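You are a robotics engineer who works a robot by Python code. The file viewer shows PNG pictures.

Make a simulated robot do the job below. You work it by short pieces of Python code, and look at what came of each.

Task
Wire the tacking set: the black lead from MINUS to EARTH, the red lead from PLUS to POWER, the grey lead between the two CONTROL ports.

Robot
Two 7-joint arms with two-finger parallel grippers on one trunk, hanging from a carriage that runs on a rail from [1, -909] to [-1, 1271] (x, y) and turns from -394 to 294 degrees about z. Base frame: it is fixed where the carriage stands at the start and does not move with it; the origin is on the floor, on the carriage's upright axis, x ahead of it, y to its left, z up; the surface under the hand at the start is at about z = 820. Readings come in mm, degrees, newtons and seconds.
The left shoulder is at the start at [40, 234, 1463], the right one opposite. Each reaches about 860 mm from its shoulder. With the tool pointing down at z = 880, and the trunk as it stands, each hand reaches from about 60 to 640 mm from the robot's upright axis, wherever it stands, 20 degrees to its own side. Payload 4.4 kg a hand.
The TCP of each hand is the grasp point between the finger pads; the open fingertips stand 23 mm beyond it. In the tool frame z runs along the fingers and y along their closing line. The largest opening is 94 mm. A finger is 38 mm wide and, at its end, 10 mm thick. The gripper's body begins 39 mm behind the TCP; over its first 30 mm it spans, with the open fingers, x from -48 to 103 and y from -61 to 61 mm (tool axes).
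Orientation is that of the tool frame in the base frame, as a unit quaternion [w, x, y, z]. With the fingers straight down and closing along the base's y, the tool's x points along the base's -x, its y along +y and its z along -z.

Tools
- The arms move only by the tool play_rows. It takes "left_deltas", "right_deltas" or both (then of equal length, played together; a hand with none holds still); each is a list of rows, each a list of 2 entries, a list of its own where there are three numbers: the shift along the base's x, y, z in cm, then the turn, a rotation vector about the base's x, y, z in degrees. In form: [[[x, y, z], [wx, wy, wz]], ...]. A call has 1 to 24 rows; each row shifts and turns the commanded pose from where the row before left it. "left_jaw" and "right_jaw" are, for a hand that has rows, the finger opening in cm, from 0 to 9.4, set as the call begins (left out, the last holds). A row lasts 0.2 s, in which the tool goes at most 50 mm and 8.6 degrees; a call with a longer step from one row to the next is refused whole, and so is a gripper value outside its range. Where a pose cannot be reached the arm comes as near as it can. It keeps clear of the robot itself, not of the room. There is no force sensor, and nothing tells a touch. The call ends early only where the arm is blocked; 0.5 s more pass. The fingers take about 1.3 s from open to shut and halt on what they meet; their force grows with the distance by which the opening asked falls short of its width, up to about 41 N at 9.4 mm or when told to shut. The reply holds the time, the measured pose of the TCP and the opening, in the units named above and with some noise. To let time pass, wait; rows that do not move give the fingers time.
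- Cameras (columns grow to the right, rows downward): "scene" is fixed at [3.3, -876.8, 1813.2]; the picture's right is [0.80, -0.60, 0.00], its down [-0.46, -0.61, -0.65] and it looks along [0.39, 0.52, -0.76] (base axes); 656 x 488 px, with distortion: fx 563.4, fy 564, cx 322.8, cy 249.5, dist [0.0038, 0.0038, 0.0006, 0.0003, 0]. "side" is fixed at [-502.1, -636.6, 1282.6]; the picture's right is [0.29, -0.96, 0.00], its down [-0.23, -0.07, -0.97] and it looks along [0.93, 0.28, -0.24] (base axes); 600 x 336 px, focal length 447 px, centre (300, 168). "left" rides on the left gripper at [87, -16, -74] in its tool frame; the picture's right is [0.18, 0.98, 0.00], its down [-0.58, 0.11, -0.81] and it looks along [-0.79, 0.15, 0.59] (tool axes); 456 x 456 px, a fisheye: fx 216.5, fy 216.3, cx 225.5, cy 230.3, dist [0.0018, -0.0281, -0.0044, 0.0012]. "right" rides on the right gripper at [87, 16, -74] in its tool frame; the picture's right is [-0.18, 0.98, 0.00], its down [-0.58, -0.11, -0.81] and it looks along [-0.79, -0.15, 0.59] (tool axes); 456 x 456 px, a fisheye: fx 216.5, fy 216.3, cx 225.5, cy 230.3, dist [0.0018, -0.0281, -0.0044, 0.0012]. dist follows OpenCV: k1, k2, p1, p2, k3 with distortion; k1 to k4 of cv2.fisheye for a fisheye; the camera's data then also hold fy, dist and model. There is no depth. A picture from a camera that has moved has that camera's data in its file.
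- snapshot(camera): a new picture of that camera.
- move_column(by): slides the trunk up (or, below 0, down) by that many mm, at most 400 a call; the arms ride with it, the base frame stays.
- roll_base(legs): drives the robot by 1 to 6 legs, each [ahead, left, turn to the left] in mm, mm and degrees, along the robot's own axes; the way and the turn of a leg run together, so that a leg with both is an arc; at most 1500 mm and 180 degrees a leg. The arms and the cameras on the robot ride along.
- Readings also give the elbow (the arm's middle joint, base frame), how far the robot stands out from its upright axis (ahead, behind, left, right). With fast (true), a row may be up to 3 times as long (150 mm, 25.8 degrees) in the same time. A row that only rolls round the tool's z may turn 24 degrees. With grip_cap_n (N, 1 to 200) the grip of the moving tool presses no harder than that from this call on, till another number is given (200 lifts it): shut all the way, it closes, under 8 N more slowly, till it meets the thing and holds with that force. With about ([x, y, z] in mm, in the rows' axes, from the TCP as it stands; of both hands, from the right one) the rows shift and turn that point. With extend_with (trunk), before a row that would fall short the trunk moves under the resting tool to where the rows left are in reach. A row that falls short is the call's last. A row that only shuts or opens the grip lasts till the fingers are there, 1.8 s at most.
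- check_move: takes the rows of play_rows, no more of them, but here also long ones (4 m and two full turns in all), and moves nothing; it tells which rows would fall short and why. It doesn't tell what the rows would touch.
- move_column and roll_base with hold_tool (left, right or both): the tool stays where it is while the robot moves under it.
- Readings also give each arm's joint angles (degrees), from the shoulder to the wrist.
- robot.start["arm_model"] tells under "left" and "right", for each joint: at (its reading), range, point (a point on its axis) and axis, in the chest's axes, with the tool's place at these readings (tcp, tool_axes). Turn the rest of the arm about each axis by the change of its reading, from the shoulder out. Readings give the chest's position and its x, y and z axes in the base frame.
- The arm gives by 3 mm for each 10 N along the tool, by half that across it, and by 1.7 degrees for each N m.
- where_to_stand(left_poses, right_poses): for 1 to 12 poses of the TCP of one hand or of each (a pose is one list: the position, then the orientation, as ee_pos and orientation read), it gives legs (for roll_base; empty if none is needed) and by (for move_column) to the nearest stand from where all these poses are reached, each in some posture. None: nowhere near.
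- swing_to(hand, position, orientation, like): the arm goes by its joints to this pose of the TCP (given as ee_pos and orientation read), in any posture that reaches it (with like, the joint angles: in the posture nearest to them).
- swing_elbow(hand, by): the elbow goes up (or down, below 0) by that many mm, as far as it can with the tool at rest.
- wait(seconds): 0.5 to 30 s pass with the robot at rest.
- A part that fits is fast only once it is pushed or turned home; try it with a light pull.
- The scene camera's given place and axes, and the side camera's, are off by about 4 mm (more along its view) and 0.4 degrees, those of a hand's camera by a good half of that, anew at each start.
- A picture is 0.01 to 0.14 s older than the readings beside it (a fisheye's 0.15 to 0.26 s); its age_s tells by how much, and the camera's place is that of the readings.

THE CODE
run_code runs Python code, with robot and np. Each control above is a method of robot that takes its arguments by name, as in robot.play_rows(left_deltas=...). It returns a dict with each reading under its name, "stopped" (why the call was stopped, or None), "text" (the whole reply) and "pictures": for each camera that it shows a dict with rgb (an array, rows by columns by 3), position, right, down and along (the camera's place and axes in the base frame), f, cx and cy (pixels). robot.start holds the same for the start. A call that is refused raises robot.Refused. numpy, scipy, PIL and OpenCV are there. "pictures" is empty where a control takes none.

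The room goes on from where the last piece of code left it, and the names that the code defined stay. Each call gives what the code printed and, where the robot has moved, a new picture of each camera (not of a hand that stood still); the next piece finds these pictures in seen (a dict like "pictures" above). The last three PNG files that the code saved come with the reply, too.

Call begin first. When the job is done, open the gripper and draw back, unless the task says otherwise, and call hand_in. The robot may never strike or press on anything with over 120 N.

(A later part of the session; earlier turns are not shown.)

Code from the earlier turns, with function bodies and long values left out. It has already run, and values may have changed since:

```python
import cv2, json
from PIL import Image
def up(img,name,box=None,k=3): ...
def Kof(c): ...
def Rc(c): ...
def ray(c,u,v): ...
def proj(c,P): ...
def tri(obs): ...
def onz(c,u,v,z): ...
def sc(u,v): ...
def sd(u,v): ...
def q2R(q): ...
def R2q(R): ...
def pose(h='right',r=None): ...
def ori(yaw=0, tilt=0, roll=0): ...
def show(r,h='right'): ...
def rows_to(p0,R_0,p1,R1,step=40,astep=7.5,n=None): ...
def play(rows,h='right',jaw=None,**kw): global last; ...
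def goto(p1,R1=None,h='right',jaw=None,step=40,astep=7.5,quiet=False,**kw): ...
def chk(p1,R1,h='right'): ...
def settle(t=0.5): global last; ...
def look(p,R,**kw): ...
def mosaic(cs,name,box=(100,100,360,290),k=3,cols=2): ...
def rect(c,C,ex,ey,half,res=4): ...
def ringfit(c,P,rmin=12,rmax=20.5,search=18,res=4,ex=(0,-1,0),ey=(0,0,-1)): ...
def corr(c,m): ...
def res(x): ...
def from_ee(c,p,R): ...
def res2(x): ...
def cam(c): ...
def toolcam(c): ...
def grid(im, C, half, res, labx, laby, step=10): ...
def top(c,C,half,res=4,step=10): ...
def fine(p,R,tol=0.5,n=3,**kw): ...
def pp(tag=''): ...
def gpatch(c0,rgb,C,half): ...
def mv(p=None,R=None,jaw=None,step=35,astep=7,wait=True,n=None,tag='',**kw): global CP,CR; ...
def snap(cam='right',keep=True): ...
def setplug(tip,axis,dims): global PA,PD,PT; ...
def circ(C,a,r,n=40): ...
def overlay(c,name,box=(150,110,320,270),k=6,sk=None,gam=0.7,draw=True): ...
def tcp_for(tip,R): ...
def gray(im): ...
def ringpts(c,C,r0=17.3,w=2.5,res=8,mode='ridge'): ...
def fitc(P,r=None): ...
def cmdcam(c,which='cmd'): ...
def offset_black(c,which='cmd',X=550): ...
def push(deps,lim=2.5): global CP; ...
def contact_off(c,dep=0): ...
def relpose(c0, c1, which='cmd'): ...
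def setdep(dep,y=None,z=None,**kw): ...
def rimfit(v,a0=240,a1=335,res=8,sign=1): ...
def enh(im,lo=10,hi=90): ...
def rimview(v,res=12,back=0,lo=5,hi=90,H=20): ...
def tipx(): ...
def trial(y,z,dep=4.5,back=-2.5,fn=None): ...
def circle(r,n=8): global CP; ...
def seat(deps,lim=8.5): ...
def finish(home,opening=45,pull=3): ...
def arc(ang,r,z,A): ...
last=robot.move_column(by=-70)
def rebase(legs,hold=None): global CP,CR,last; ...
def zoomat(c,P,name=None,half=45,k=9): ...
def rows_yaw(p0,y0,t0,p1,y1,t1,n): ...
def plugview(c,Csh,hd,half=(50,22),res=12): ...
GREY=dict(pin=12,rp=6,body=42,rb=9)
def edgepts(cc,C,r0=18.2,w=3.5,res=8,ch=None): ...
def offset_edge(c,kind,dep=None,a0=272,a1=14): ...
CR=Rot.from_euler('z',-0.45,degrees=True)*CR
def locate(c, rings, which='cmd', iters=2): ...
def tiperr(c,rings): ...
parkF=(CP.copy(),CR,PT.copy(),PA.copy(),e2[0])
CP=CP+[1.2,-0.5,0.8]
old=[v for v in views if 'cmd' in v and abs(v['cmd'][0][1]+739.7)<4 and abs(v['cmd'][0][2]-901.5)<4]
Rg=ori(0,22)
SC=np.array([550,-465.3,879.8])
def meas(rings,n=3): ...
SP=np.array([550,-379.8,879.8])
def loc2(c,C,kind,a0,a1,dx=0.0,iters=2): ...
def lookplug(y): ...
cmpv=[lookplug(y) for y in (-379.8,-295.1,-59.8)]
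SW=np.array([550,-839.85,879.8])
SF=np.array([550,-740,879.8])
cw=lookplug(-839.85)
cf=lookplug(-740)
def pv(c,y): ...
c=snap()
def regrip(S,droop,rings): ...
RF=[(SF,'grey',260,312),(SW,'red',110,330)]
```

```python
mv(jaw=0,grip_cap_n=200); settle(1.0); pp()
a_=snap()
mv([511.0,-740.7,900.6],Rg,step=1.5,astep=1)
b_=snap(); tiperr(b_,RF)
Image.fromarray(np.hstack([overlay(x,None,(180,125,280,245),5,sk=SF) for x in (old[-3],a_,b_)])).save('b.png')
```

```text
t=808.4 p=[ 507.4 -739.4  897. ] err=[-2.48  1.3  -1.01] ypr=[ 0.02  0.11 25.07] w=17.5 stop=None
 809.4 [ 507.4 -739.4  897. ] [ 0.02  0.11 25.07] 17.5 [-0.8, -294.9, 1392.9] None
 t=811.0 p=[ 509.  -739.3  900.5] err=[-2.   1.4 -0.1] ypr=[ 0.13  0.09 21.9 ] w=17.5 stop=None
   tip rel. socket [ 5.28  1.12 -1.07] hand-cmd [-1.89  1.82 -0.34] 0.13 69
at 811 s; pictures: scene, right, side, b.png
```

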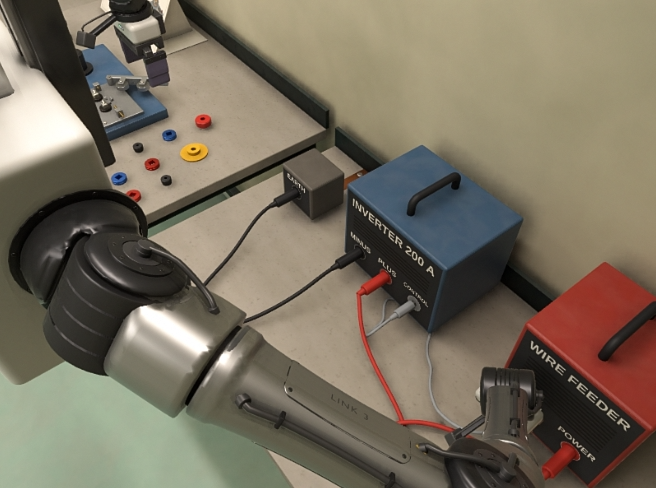

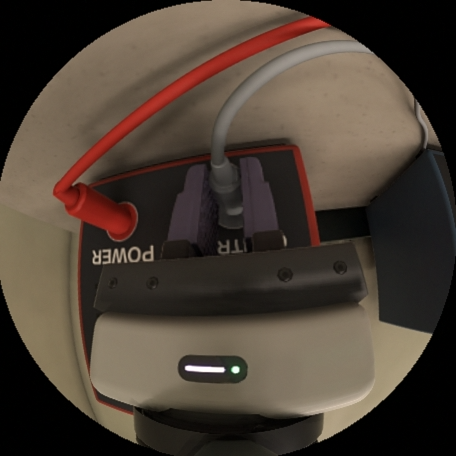

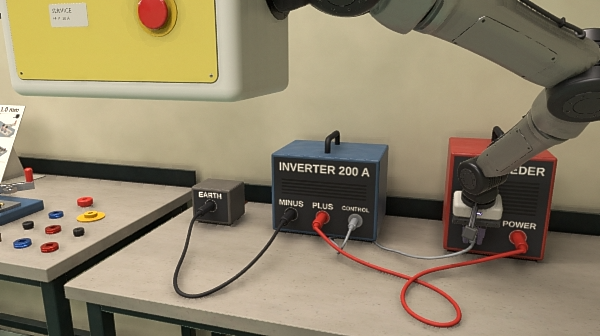

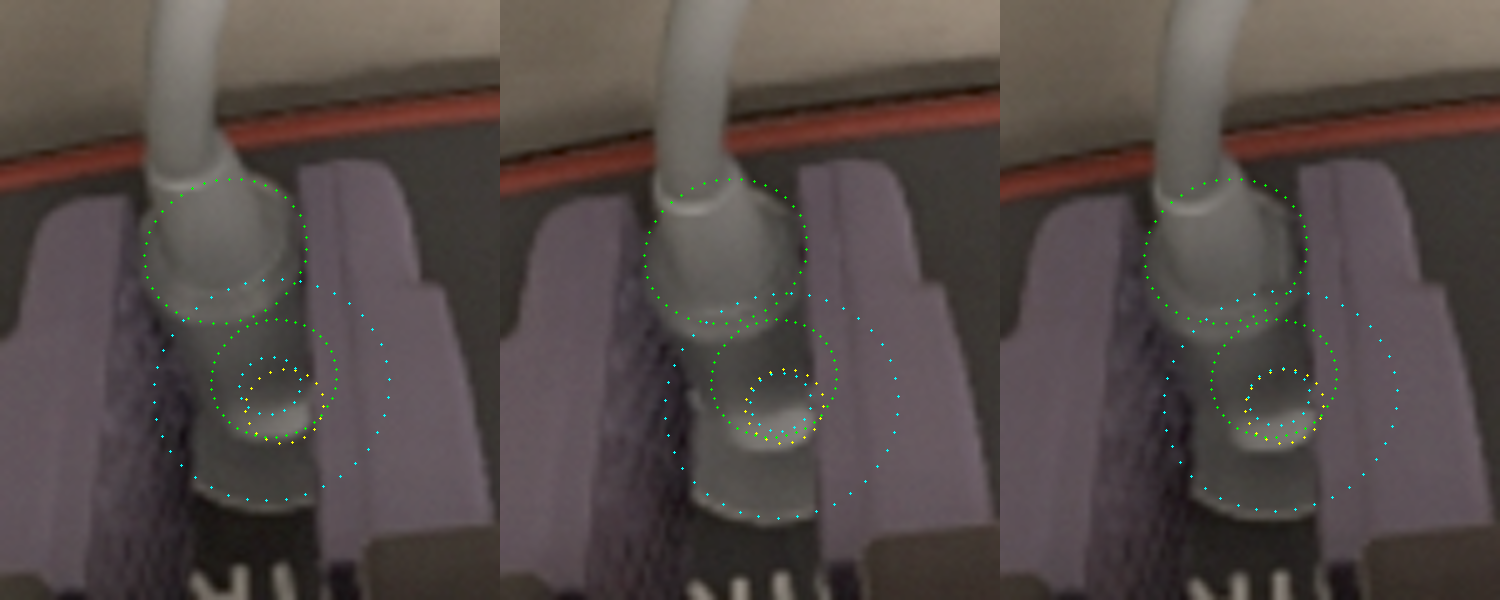

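```python
for dep in (10,12.5,15,17.5,19.5):
    setdep(dep,tag=f'dep {dep}'); c=snap(); e=tiperr(c,RF); print('      read',round(tipx(),1),'lag',round(dep-1.8-e[0],1),last['stands out'][0])
    if last['stopped'] or dep-1.8-e[0]>6: break
circle(0.8); c1=snap(); e=tiperr(c1,RF)
Image.fromarray(np.hstack([overlay(x,None,(180,125,280,245),5,sk=SF) for x in (b_,c,c1)])).save('b.png')
```

```text
dep 10 t=811.9 p=[ 509.2 -739.4  900.6] err=[-4.63  1.3   0.  ] ypr=[ 0.36  0.05 21.68] w=17.5 stop=None
   tip rel. socket [ 5.82  0.95 -1.12] hand-cmd [-4.18  1.65 -0.39] 0.12 69
      read 5.2 lag 2.4 536.0
dep 12.5 t=813.0 p=[ 510.2 -739.2  900.3] err=[-6.13  1.5  -0.3 ] ypr=[ 0.36  0.05 21.68] w=17.5 stop=None
   tip rel. socket [ 6.53  1.12 -0.94] hand-cmd [-5.97  1.82 -0.21] 0.12 69
      read 6.2 lag 4.2 538.0
dep 15 t=814.2 p=[ 511.7 -739.1  901. ] err=[-7.13  1.6   0.4 ] ypr=[ 0.36  0.05 21.43] w=17.4 stop=None
   tip rel. socket [ 7.67  0.84 -1.18] hand-cmd [-7.33  1.54 -0.45] 0.14 69
      read 7.7 lag 5.5 538.0
dep 17.5 t=815.4 p=[ 515.1 -739.2  900.2] err=[-6.23  1.5  -0.4 ] ypr=[ 0.36  0.05 21.43] w=17.4 stop=None
   tip rel. socket [11.48  0.74 -1.2 ] hand-cmd [-6.02  1.44 -0.47] 0.14 69
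      read 11.1 lag 4.2 542.0
dep 19.5 t=816.4 p=[ 515.3 -739.2  900.3] err=[-8.03  1.5  -0.3 ] ypr=[ 0.36  0.05 21.43] w=17.4 stop=None
   tip rel. socket [11.58  0.76 -1.16] hand-cmd [-7.92  1.46 -0.43] 0.13 69
      read 11.3 lag 6.1 542.0
   tip rel. socket [11.62  0.66 -1.27] hand-cmd [-7.88  1.36 -0.54] 0.14 69
at 819 s; pictures: scene, right, side, b.png
```

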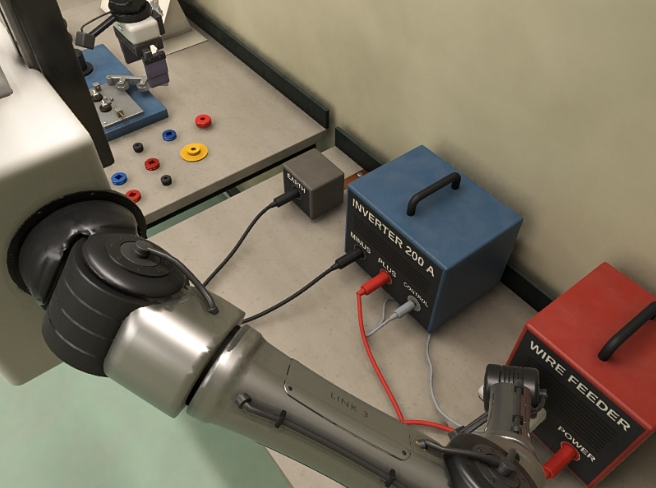

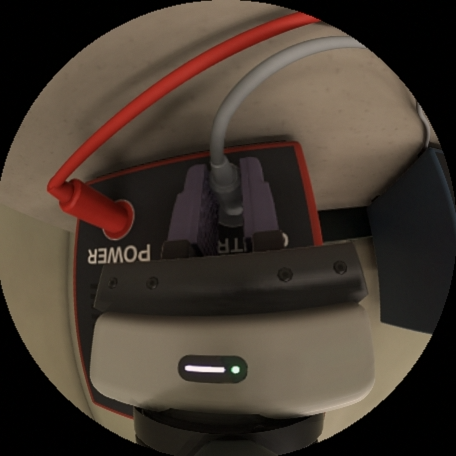

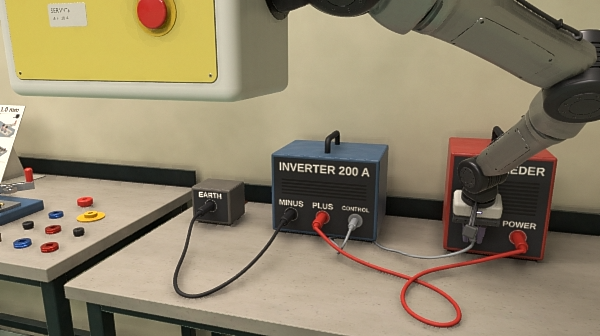

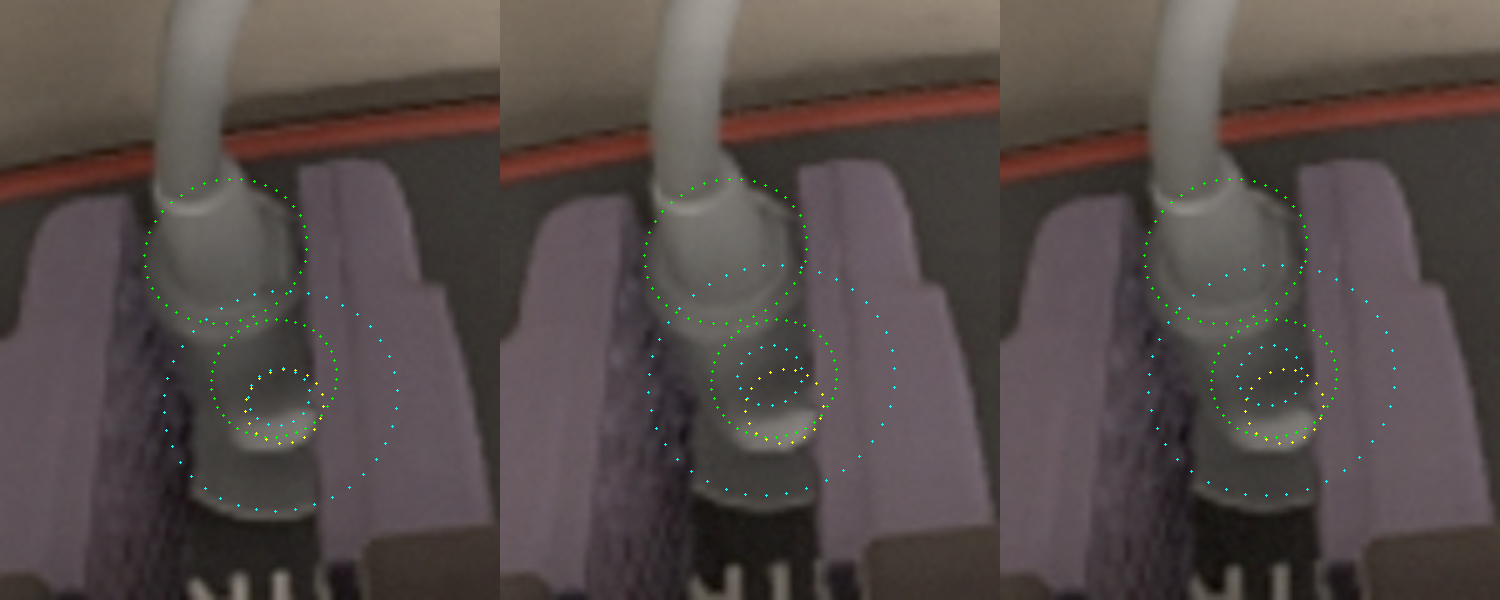

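```python
setdep(21.5,tag='confirm'); c=snap(); e=tiperr(c,RF)
finish(13.4,40,2.5)
cf2=lookplug(-740)
Image.fromarray(np.hstack([pv(cf,-740),pv(cf2,-740)])).save('c.png')
```

```text
confirm t=819.9 p=[ 515.4 -739.4  900.1] err=[-9.93  1.3  -0.5 ] ypr=[ 0.36  0.05 21.56] w=17.4 stop=None
   tip rel. socket [16.2   1.49  3.68] hand-cmd [-5.3   2.19  4.42] 1.94 52
neutral t=821.5 p=[ 515.2 -739.3  899.9] err=[-2.03  1.4  -0.7 ] ypr=[ 0.25  0.07 21.79] w=17.4 stop=None
pull t=822.6 p=[ 515.2 -739.2  899.9] err=[ 0.47  1.5  -0.7 ] ypr=[-0.   0.  21.9] w=17.4 stop=None
repress t=824.0 p=[ 515.3 -739.4  900. ] err=[-7.93  1.3  -0.6 ] ypr=[ 0.25  0.07 21.56] w=17.4 stop=None
neutral t=825.1 p=[ 515.3 -739.3  900. ] err=[-2.43  1.4  -0.6 ] ypr=[ 0.11 -0.02 21.68] w=17.4 stop=None
tip depth neutral/pull/repress 11.293145296584385 11.336150806022943 11.307520150024743
 t=826.3 p=[ 515.8 -739.5  901.6] err=[-1.93  1.2   1.  ] ypr=[ 0.23 -0.04 21.79] w=40.5 stop=None
 t=828.6 p=[ 509.8 -739.7  946.5] err=[0.07 1.   0.9 ] ypr=[ 0.11 -0.02 21.68] w=40.5 stop=None
 t=830.4 p=[ 488.4 -722.2  945.4] err=[-1.6  1.8  0.4] ypr=[ 0.23  0.11 -0.11] w=40.5 stop=None
at 830 s; pictures: scene, right, side, c.png
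```

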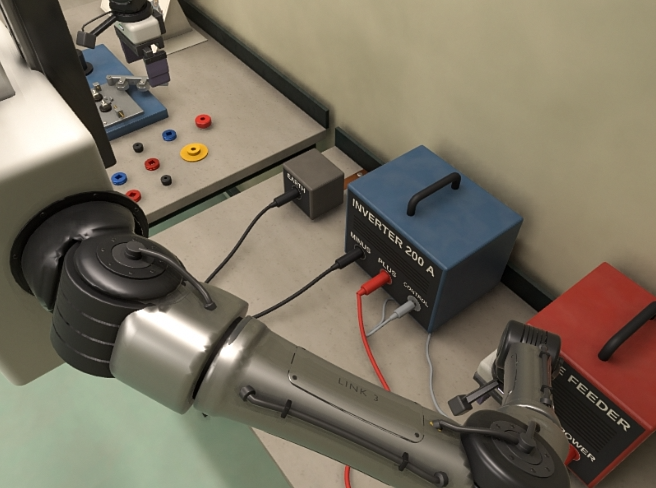

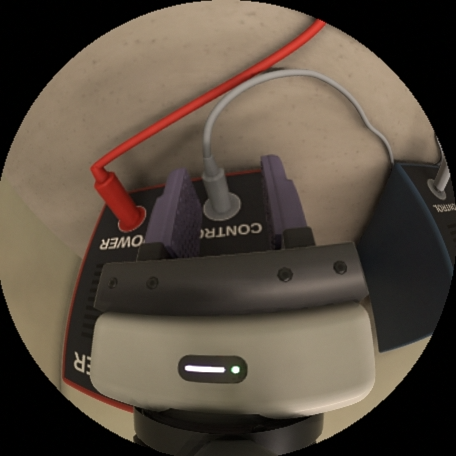

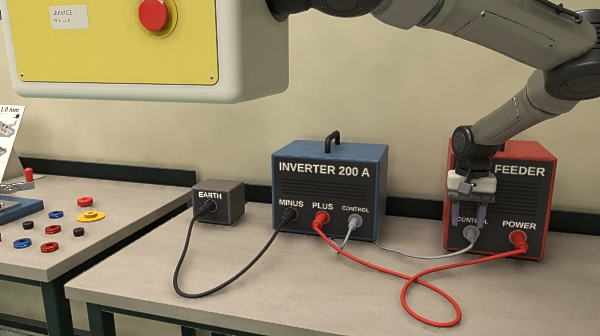

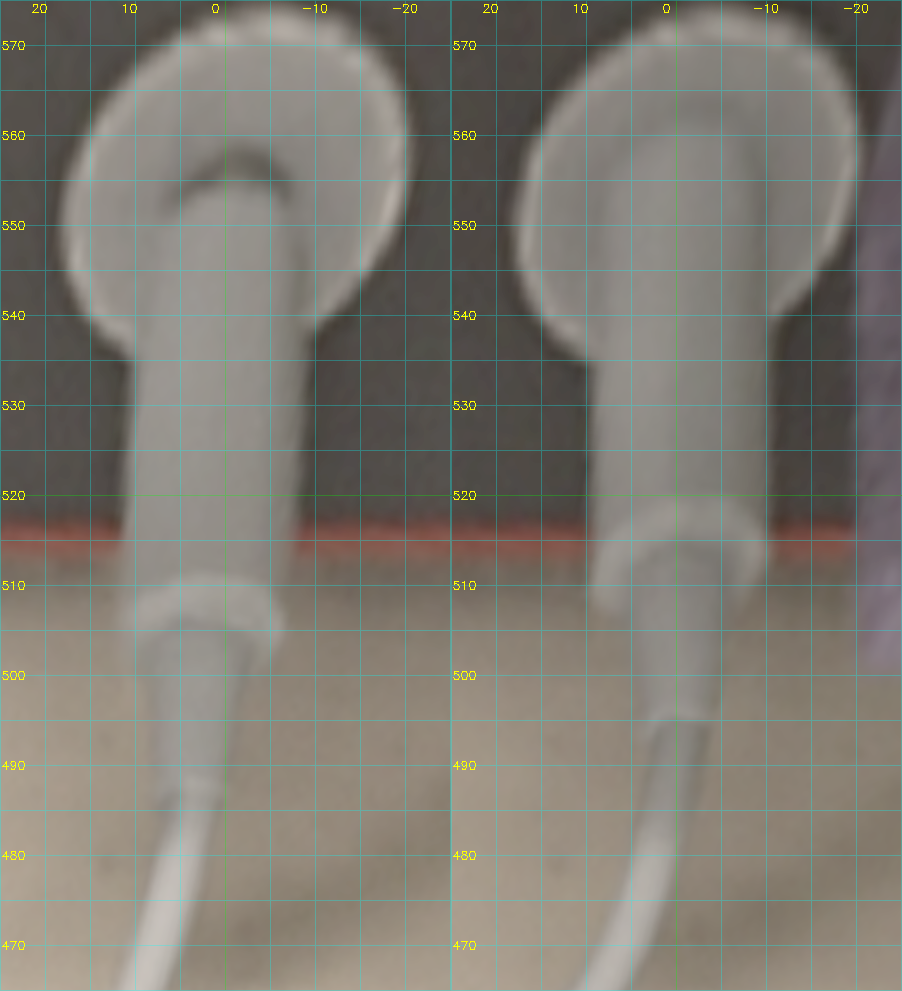

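```python
mv([440,-724,1000],ori(0,0))
rebase([[0,250,0]])
mv([470,-455,960],ori(0,0),step=20)
ci=lookplug(-465.3)
PT,PA=parkF[2].copy(),parkF[3].copy(); PD=GREY
mv([500,-465,935],Rg,jaw=34,step=15)
mv([508,-465,912],step=8,wait=False)
mv([509.0,-465,901.0],step=5); print(last['stands out'])
RI=[(SC,'grey',150,30),(SP,'red',225,60)]
c=snap(); e=tiperr(c,RI)
Image.fromarray(np.hstack([pv(cf,-740),pv(ci,-465.3)])).save('c.png')
overlay(c,'b.png',(170,125,290,245),7,sk=SC);
```

```text
t=832.0 p=[ 438.4 -722.7 1000.9] err=[-1.6  1.3  0.9] ypr=[ 0.23  0.11 -0.11] w=40.5 stop=None
None [-0.3, -43.2, 0.1] [-0.1, -43.0, 1390.8]
t=835.1 right p=[ 438.3 -469.6 1001.9] yaw/roll/tilt=0.2,0.1,-0.1 w=40.5 stopped=None j=[63.8, 68.6, -94.7, 100.2, 74.3, -63.4, 35.6]
 t=837.4 p=[ 469.5 -456.   958. ] err=[-0.5 -1.  -2. ] ypr=[ 0.23  0.11 -0.11] w=40.5 stop=None
 t=838.7 p=[ 489.6 -450.3  943.9] err=[-0.4 -1.  -1.1] ypr=[ 0.23  0.11 -0.11] w=40.5 stop=None
 t=840.5 p=[ 499.7 -464.9  932.7] err=[-0.3  0.1 -2.3] ypr=[ 0.04  0.22 21.9 ] w=34.4 stop=None
 t=841.6 p=[ 507.  -466.4  909.6] err=[-1.  -1.4 -2.4] ypr=[ 0.04  0.22 21.9 ] w=34.4 stop=None
 t=843.2 p=[ 507.  -466.9  899.1] err=[-2.  -1.9 -1.9] ypr=[ 0.04  0.22 21.9 ] w=34.4 stop=None
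[535.0, 94.0, 679.0, 603.0]
   tip rel. socket [ 2.97 -1.3  -1.99] hand-cmd [-2.2  -1.6  -1.66] 0.73 109
at 843 s; pictures: scene, right, left, side, c.png, b.png
```

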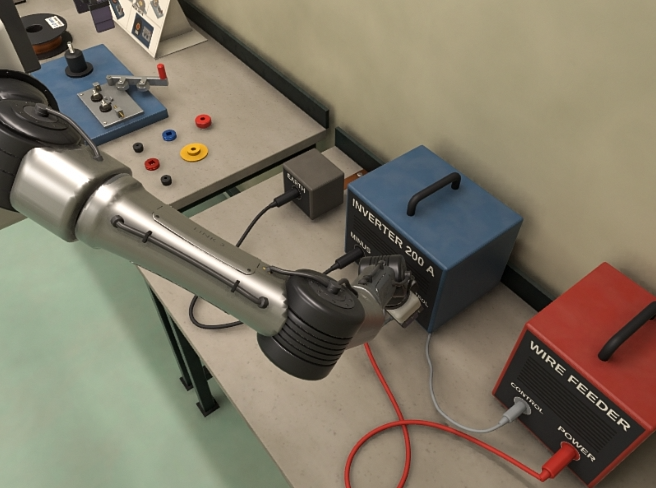

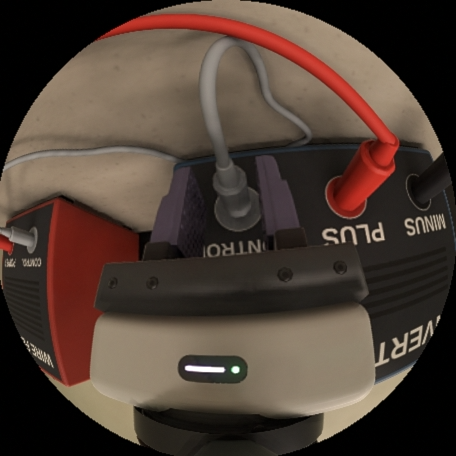

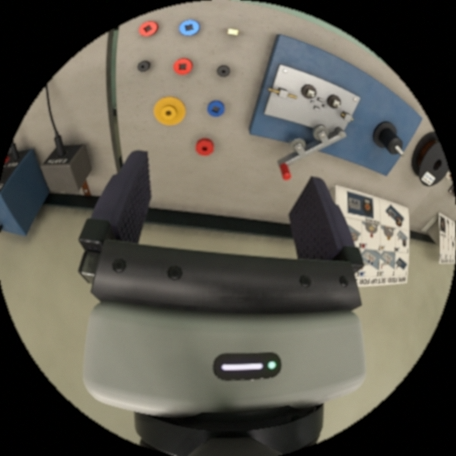

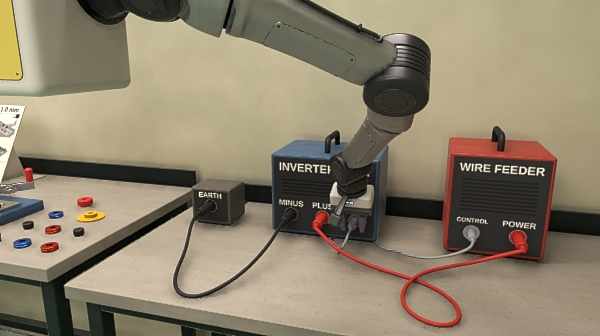

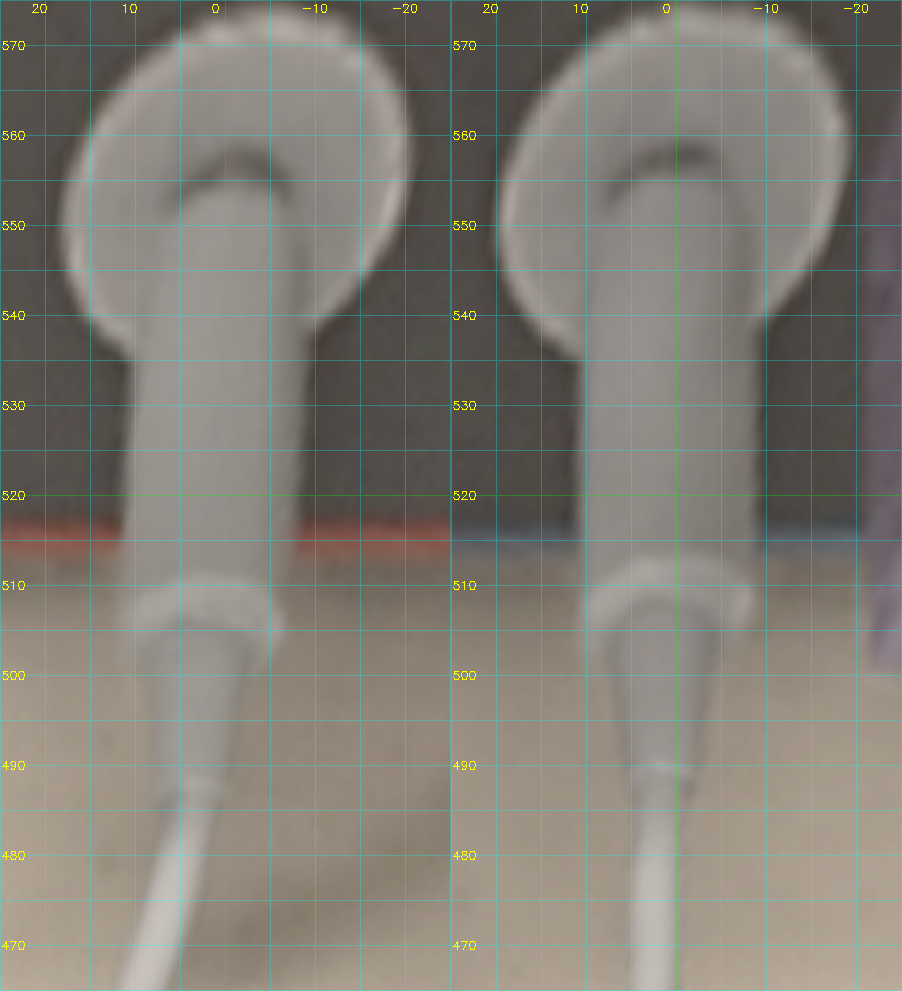

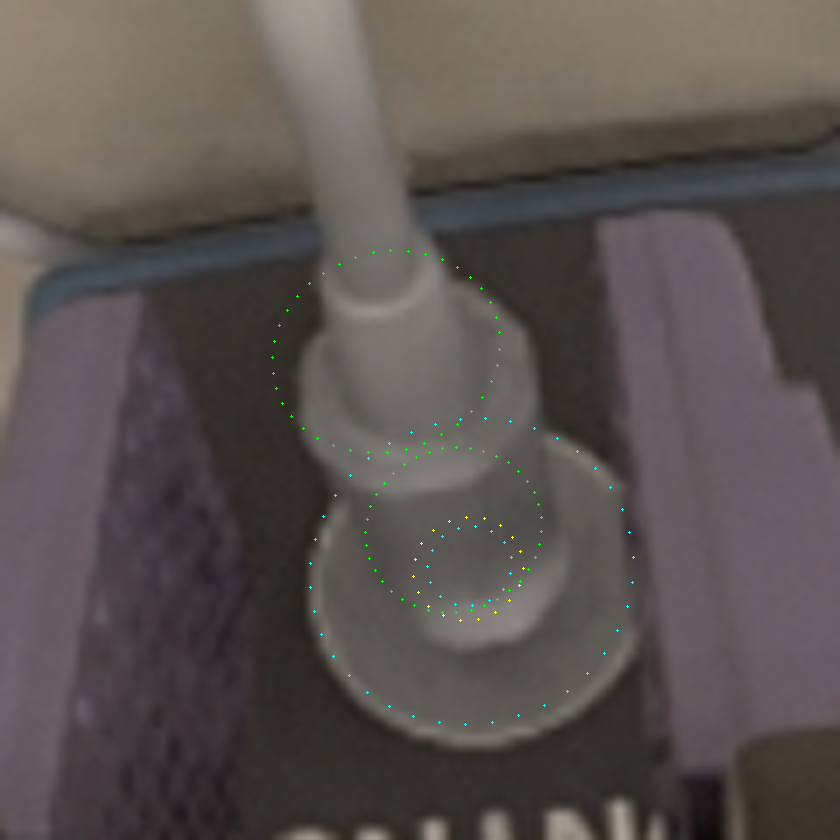

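```python
mv(CP+[2.4,2.0,1.5],step=3)
RI=[(SC,'grey',215,30),(SP,'red',225,60)]
c=snap(); e=tiperr(c,RI)
mv(CP+np.clip(np.array([5.6,0.8,-0.6])-e,-1,1),step=3)
c=snap(); e=tiperr(c,RI)
overlay(c,'b.png',(170,125,290,245),7,sk=SC);
```

```text
t=844.3 p=[ 509.2 -464.7  899.6] err=[-2.2 -1.7 -2.9] ypr=[ 0.04  0.22 21.9 ] w=34.4 stop=None
   tip rel. socket [5.48 0.27 0.21] hand-cmd [-2.09 -2.03 -0.96] 0.14 93
 t=845.5 p=[ 510.6 -464.5  900.4] err=[-0.92 -2.03 -1.29] ypr=[ 0.04  0.22 21.9 ] w=34.4 stop=None
   tip rel. socket [ 5.62  1.31 -1.02] hand-cmd [-2.07 -1.52 -1.38] 0.13 93
at 845 s; pictures: scene, side, b.png
```

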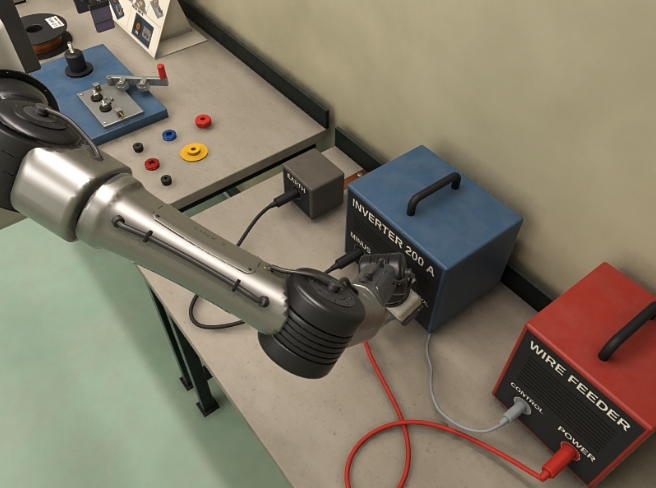

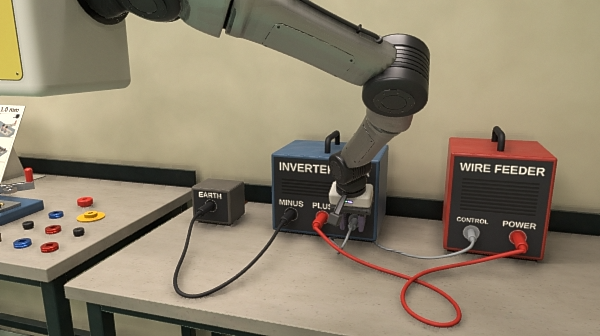

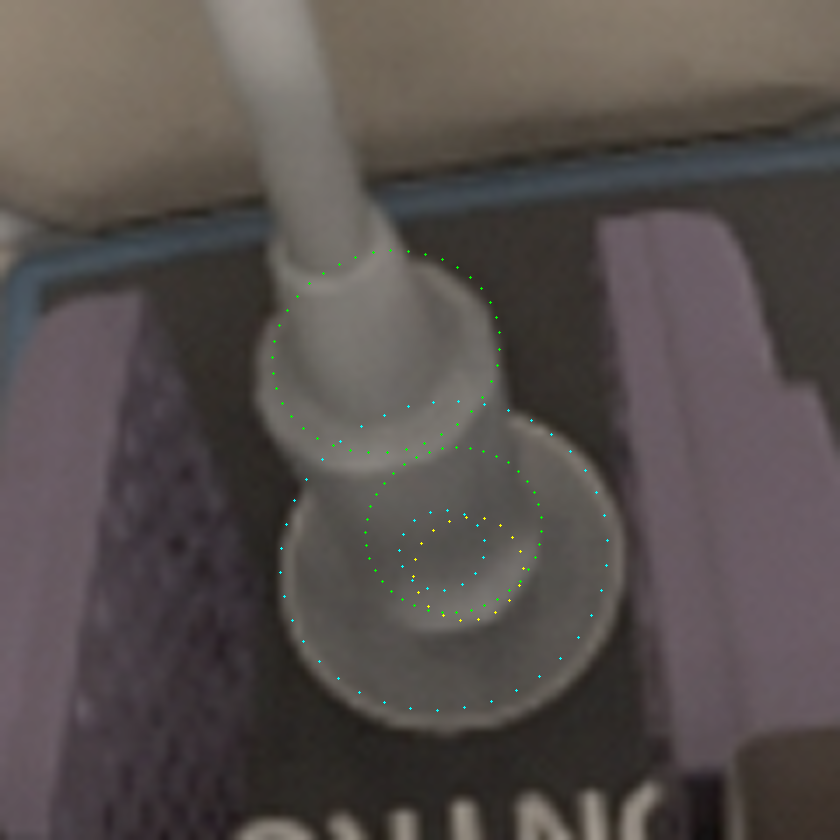

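```python
mv(CP+[0,-0.5,0.2])
P=SC+[2,0,0]; p0=CP.copy(); R1_=ori(0,23)
mv(P+(R1_*Rg.inv()).apply(p0-P),R1_,step=3,astep=2)
mv(jaw=23); mv(jaw=0,grip_cap_n=200); settle(1.0); pp()
mv(p0,Rg,step=1.5,astep=1)
RI=[(SC,'grey',260,312),(SP,'red',225,60)]
b_=snap(); e=tiperr(b_,RI); off=(CP+CR.apply(PT))[0]-550-e[0]; print('off',off)
def tiperr2(c,rings):
    c=dict(c); c['cmd']=(np.array([pose()[0][0],*(CP[1:]+[-1.7,-1.3])]),CR); return tiperr(c,rings)
for d in (8,10.5,13,15.5,17.5):
    setdep(d+off,tag=f'd {d}'); c=snap(); e=tiperr2(c,RI); print('      read',round(tipx(),1),'lag',round(d-e[0],1),last['stands out'][0])
    if last['stopped'] or d-e[0]>6.5: break
circle(0.8); c1=snap(); e=tiperr2(c1,RI); print(tipx())
Image.fromarray(np.hstack([overlay(x,None,(180,125,280,245),5,sk=SC) for x in (b_,c,c1)])).save('b.png')
```

```text
t=846.2 p=[ 510.6 -464.4  900.5] err=[-0.92 -1.43 -1.39] ypr=[ 0.04  0.22 21.9 ] w=34.4 stop=None
 t=847.4 p=[ 510.4 -464.3  900. ] err=[-0.74 -1.33 -1.18] ypr=[ 0.11 -0.02 22.96] w=34.4 stop=None
 t=848.7 p=[ 510.4 -464.4  900. ] err=[-0.74 -1.43 -1.18] ypr=[ 0.11 -0.02 22.96] w=23.7 stop=None
 t=850.0 p=[ 510.4 -464.4  899.9] err=[-0.74 -1.43 -1.28] ypr=[ 0.11 -0.02 22.96] w=17.2 stop=None
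 851.0 [ 510.4 -464.4  899.9] [ 0.11 -0.02 22.96] 17.2 [-0.4, -42.4, 1392.2] None
 t=852.2 p=[ 509.8 -465.   899. ] err=[-1.72 -2.03 -2.89] ypr=[ 0.13  0.09 22.15] w=17.2 stop=None
   tip rel. socket [ 5.18  0.72 -0.59] hand-cmd [-2.51 -1.61 -1.14] 0.11 63
off 2.5099435306567557
d 8 t=853.2 p=[ 510.  -465.1  899.2] err=[-4.34 -2.13 -2.69] ypr=[ 0.22 -0.04 21.9 ] w=17.2 stop=None
   tip rel. socket [ 5.04  0.68 -0.55] hand-cmd [-1.13  0.05  0.2 ] 0.11 63
      read 6.1 lag 3.0 538.0
d 10.5 t=854.3 p=[ 510.3 -463.5  900.2] err=[-6.54 -0.53 -1.69] ypr=[ 0.22 -0.04 21.9 ] w=17.2 stop=None
   tip rel. socket [ 5.48  0.66 -0.55] hand-cmd [-0.99  0.03  0.2 ] 0.12 63
      read 6.4 lag 5.0 538.0
d 13 t=855.4 p=[ 511.5 -464.4  900.3] err=[-7.84 -1.43 -1.59] ypr=[ 0.25  0.07 21.68] w=17.2 stop=None
   tip rel. socket [ 6.28  0.63 -0.54] hand-cmd [-1.39  0.    0.21] 0.11 63
      read 7.6 lag 6.7 539.0
   tip rel. socket [ 8.97  0.61 -0.63] hand-cmd [-1.7  -0.02  0.12] 0.1 63
10.593548180891958
at 858 s; pictures: scene, right, side, b.png
```

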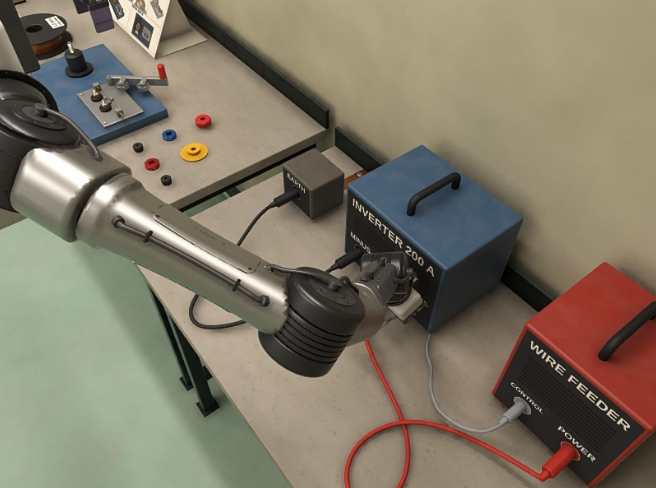

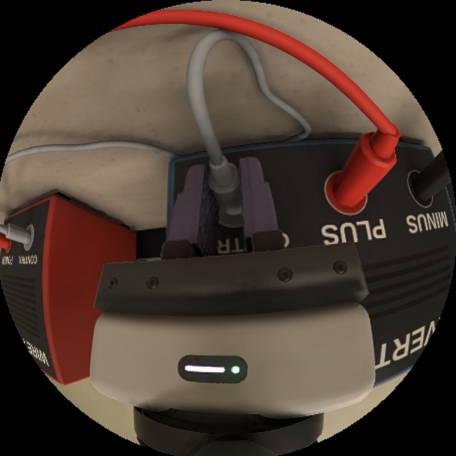

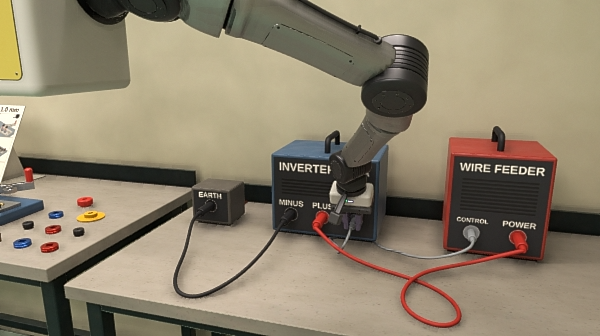

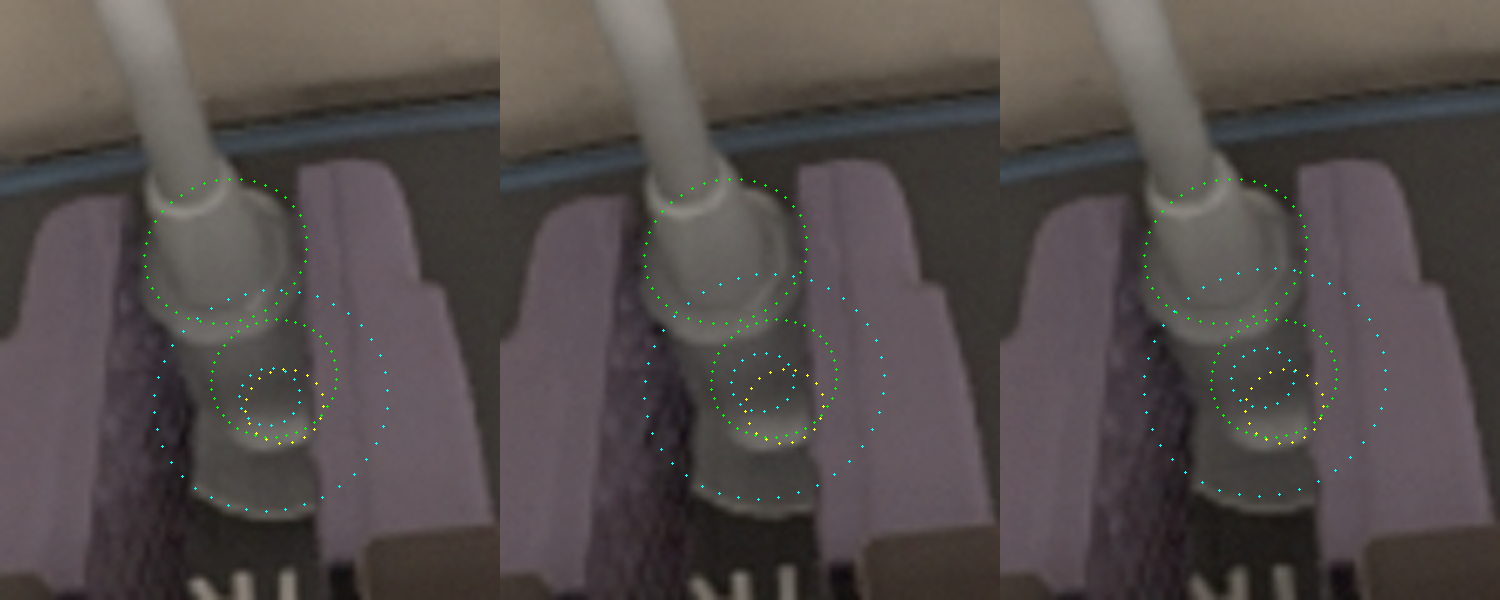

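```python
for d in (15,17,18.5):
    setdep(d+off,tag=f'd {d}'); c=snap(); e=tiperr2(c,RI); print('      read',round(tipx(),1),'lag',round(d-e[0],1),last['stands out'][0])
    if last['stopped'] or d-e[0]>7.5: break
circle(0.8); c1=snap(); e=tiperr2(c1,RI); print(tipx())
Image.fromarray(np.hstack([overlay(x,None,(180,125,280,245),5) for x in (b_,c,c1)])).save('b.png')
```

```text
d 15 t=859.1 p=[ 514.3 -463.9  900.2] err=[-7.04 -0.93 -1.69] ypr=[ 0.13  0.09 21.79] w=17.2 stop=None
   tip rel. socket [10.3   0.64 -0.65] hand-cmd [-0.17  0.01  0.09] 0.1 63
      read 10.4 lag 4.7 543.0
d 17 t=860.0 p=[ 514.6 -463.9  900.2] err=[-8.74 -0.93 -1.69] ypr=[ 0.13  0.09 21.79] w=17.2 stop=None
   tip rel. socket [10.62  0.65 -0.67] hand-cmd [-0.15  0.01  0.07] 0.1 63
      read 10.7 lag 6.4 543.0
d 18.5 t=860.9 p=[ 514.6 -463.9  900.2] err=[-10.24  -0.93  -1.69] ypr=[ 0.13  0.09 21.68] w=17.2 stop=None
   tip rel. socket [10.64  0.65 -0.69] hand-cmd [-0.14  0.02  0.05] 0.1 63
      read 10.7 lag 7.9 543.0
   tip rel. socket [10.61  0.63 -0.77] hand-cmd [-0.16 -0.   -0.03] 0.1 63
10.65083251399983
at 864 s; pictures: scene, side, b.png
```

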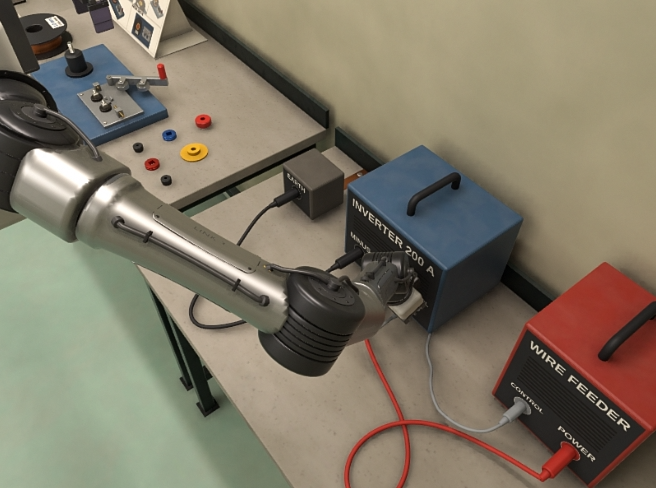

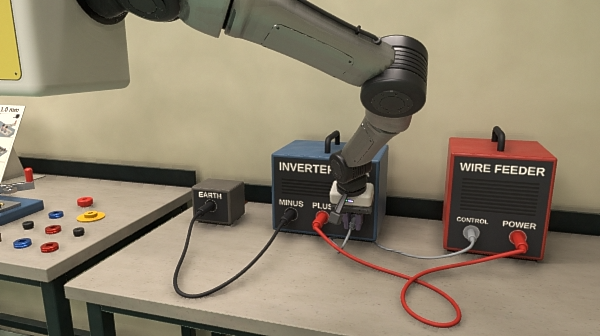

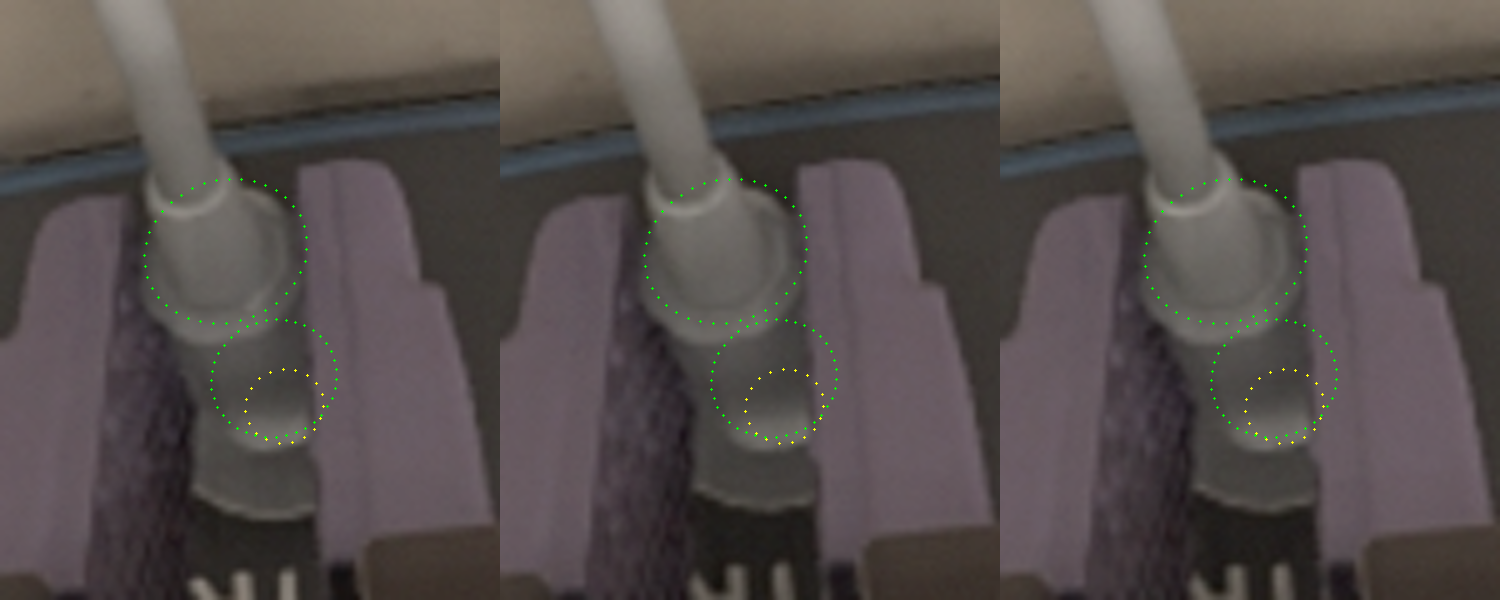

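```python
finish(10.6+1.9,40,3)
mv(jaw=70)
ci2=lookplug(-465.3); cp2=lookplug(-379.8); cm2=lookplug(-295.1)
Image.fromarray(np.hstack([pv(cf2,-740),pv(ci2,-465.3),pv(cp2,-379.8),pv(cm2,-295.1)])).save('c.png')
```

```text
neutral t=865.1 p=[ 514.5 -463.8  900. ] err=[-1.83 -0.83 -1.89] ypr=[-0.    0.   22.15] w=17.2 stop=None
pull t=866.3 p=[ 514.4 -463.8  899.8] err=[ 1.07 -0.83 -2.09] ypr=[-0.    0.   22.37] w=17.2 stop=None
repress t=867.6 p=[ 514.6 -463.9  900.1] err=[-7.73 -0.93 -1.79] ypr=[ 0.13  0.09 21.9 ] w=17.2 stop=None
neutral t=868.7 p=[ 514.5 -463.8  900. ] err=[-2.33 -0.83 -1.89] ypr=[-0.   0.  21.9] w=17.2 stop=None
tip depth neutral/pull/repress 10.728836273370689 10.712530990905861 10.735984085428981
 t=870.2 p=[ 514.5 -463.7  900. ] err=[-2.33 -0.73 -1.89] ypr=[-0.   0.  21.9] w=40.3 stop=None
 t=872.4 p=[ 507.9 -463.4  945.8] err=[-0.93 -0.43 -1.09] ypr=[-0.   0.  21.9] w=40.3 stop=None
 t=873.8 p=[ 507.9 -463.4  945.8] err=[-0.93 -0.43 -1.09] ypr=[-0.   0.  21.9] w=70.7 stop=None
 t=875.6 p=[ 488.8 -450.5  942.8] err=[-1.2 -1.2 -2.2] ypr=[-0.11  0.    0.11] w=70.7 stop=None
 t=877.3 p=[ 488.7 -364.6  942.9] err=[-1.3 -0.8 -2.1] ypr=[-0.11  0.    0.11] w=70.7 stop=None
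 t=879.0 p=[ 488.4 -281.2  942.4] err=[-1.6 -2.1 -2.6] ypr=[-0.11  0.    0.11] w=70.7 stop=None
at 879 s; pictures: scene, right, side, c.png
```

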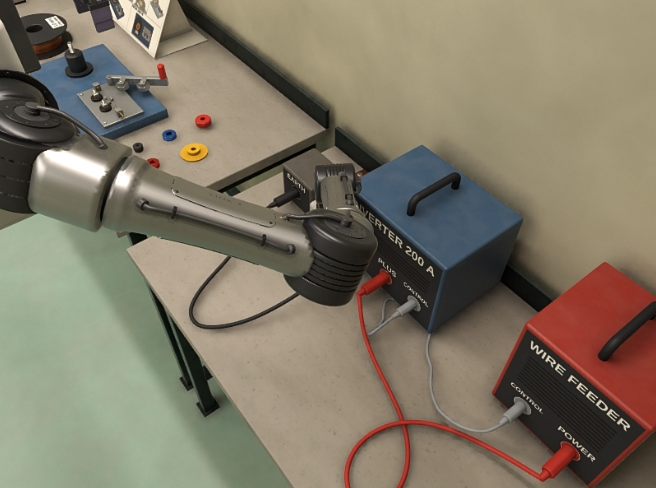

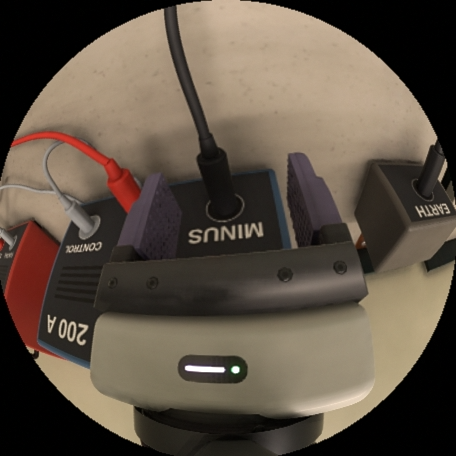

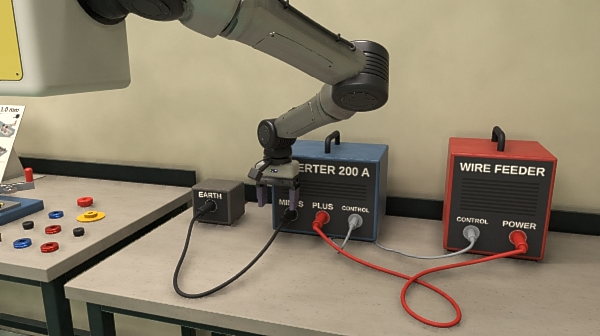

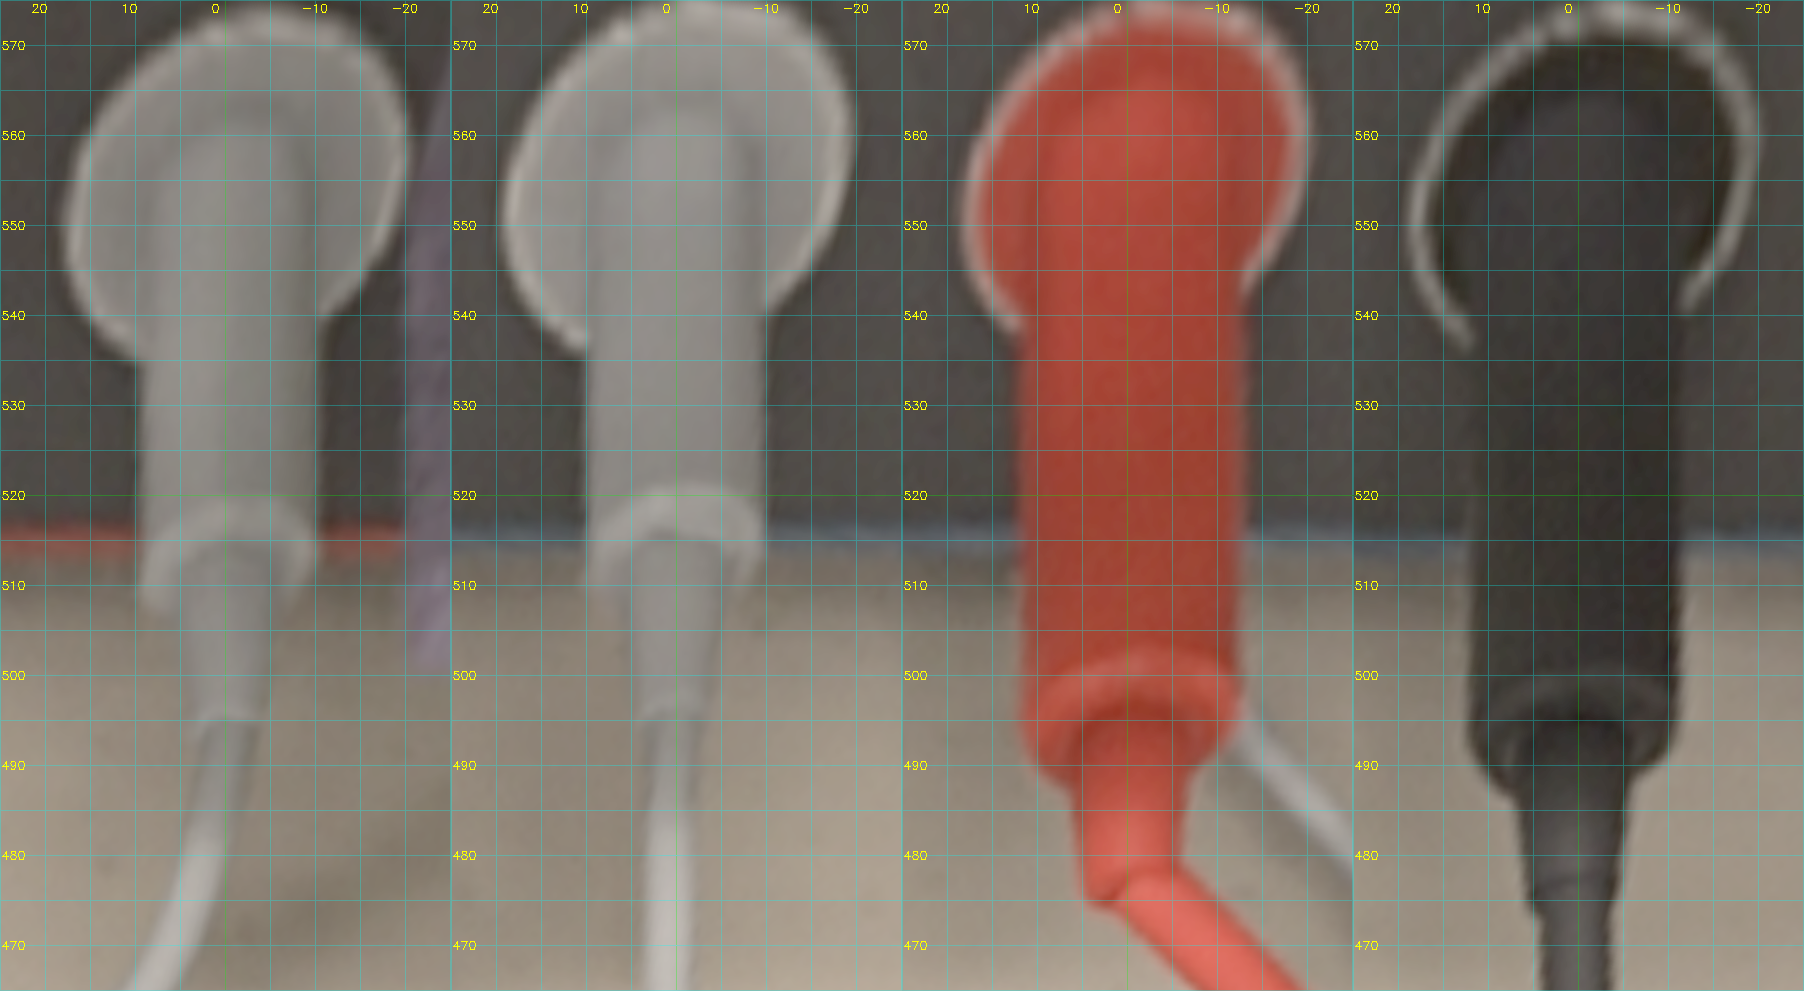

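```python
mv([420,-300,1030],ori(0,0),jaw=90,wait=False)
mv([330,-400,1180],ori(0,0))
last=robot.roll_base(legs=[[0,200,0]]); settle(6); CP,CR=pose(); show(last)
s=snap('scene',keep=False); d=snap('side',keep=False)
P0=robot.start['pictures']
Image.fromarray(np.hstack([P0['scene']['rgb'],s['rgb']])).save('a.png')
Image.fromarray(np.vstack([cv2.resize(x['rgb'],None,fx=2,fy=2,interpolation=cv2.INTER_CUBIC) for x in (P0['side'],d)])).save('b.png')
```

```text
t=880.2 p=[ 419.  -300.5 1028.4] err=[-1.  -0.5 -1.6] ypr=[-0.11  0.    0.23] w=90.5 stop=None
 t=882.3 p=[ 328.4 -402.1 1178.1] err=[-1.6 -2.1 -1.9] ypr=[-0.11  0.    0.11] w=90.5 stop=None
t=890.1 right p=[ 330.2 -201.4 1176.8] yaw/roll/tilt=-0.2,0.0,0.1 w=90.5 stopped=None j=[76.7, 83.3, -86.4, 136.9, 81.8, -84.4, 54.1]
at 890 s; pictures: scene, right, left, side, a.png, b.png
```

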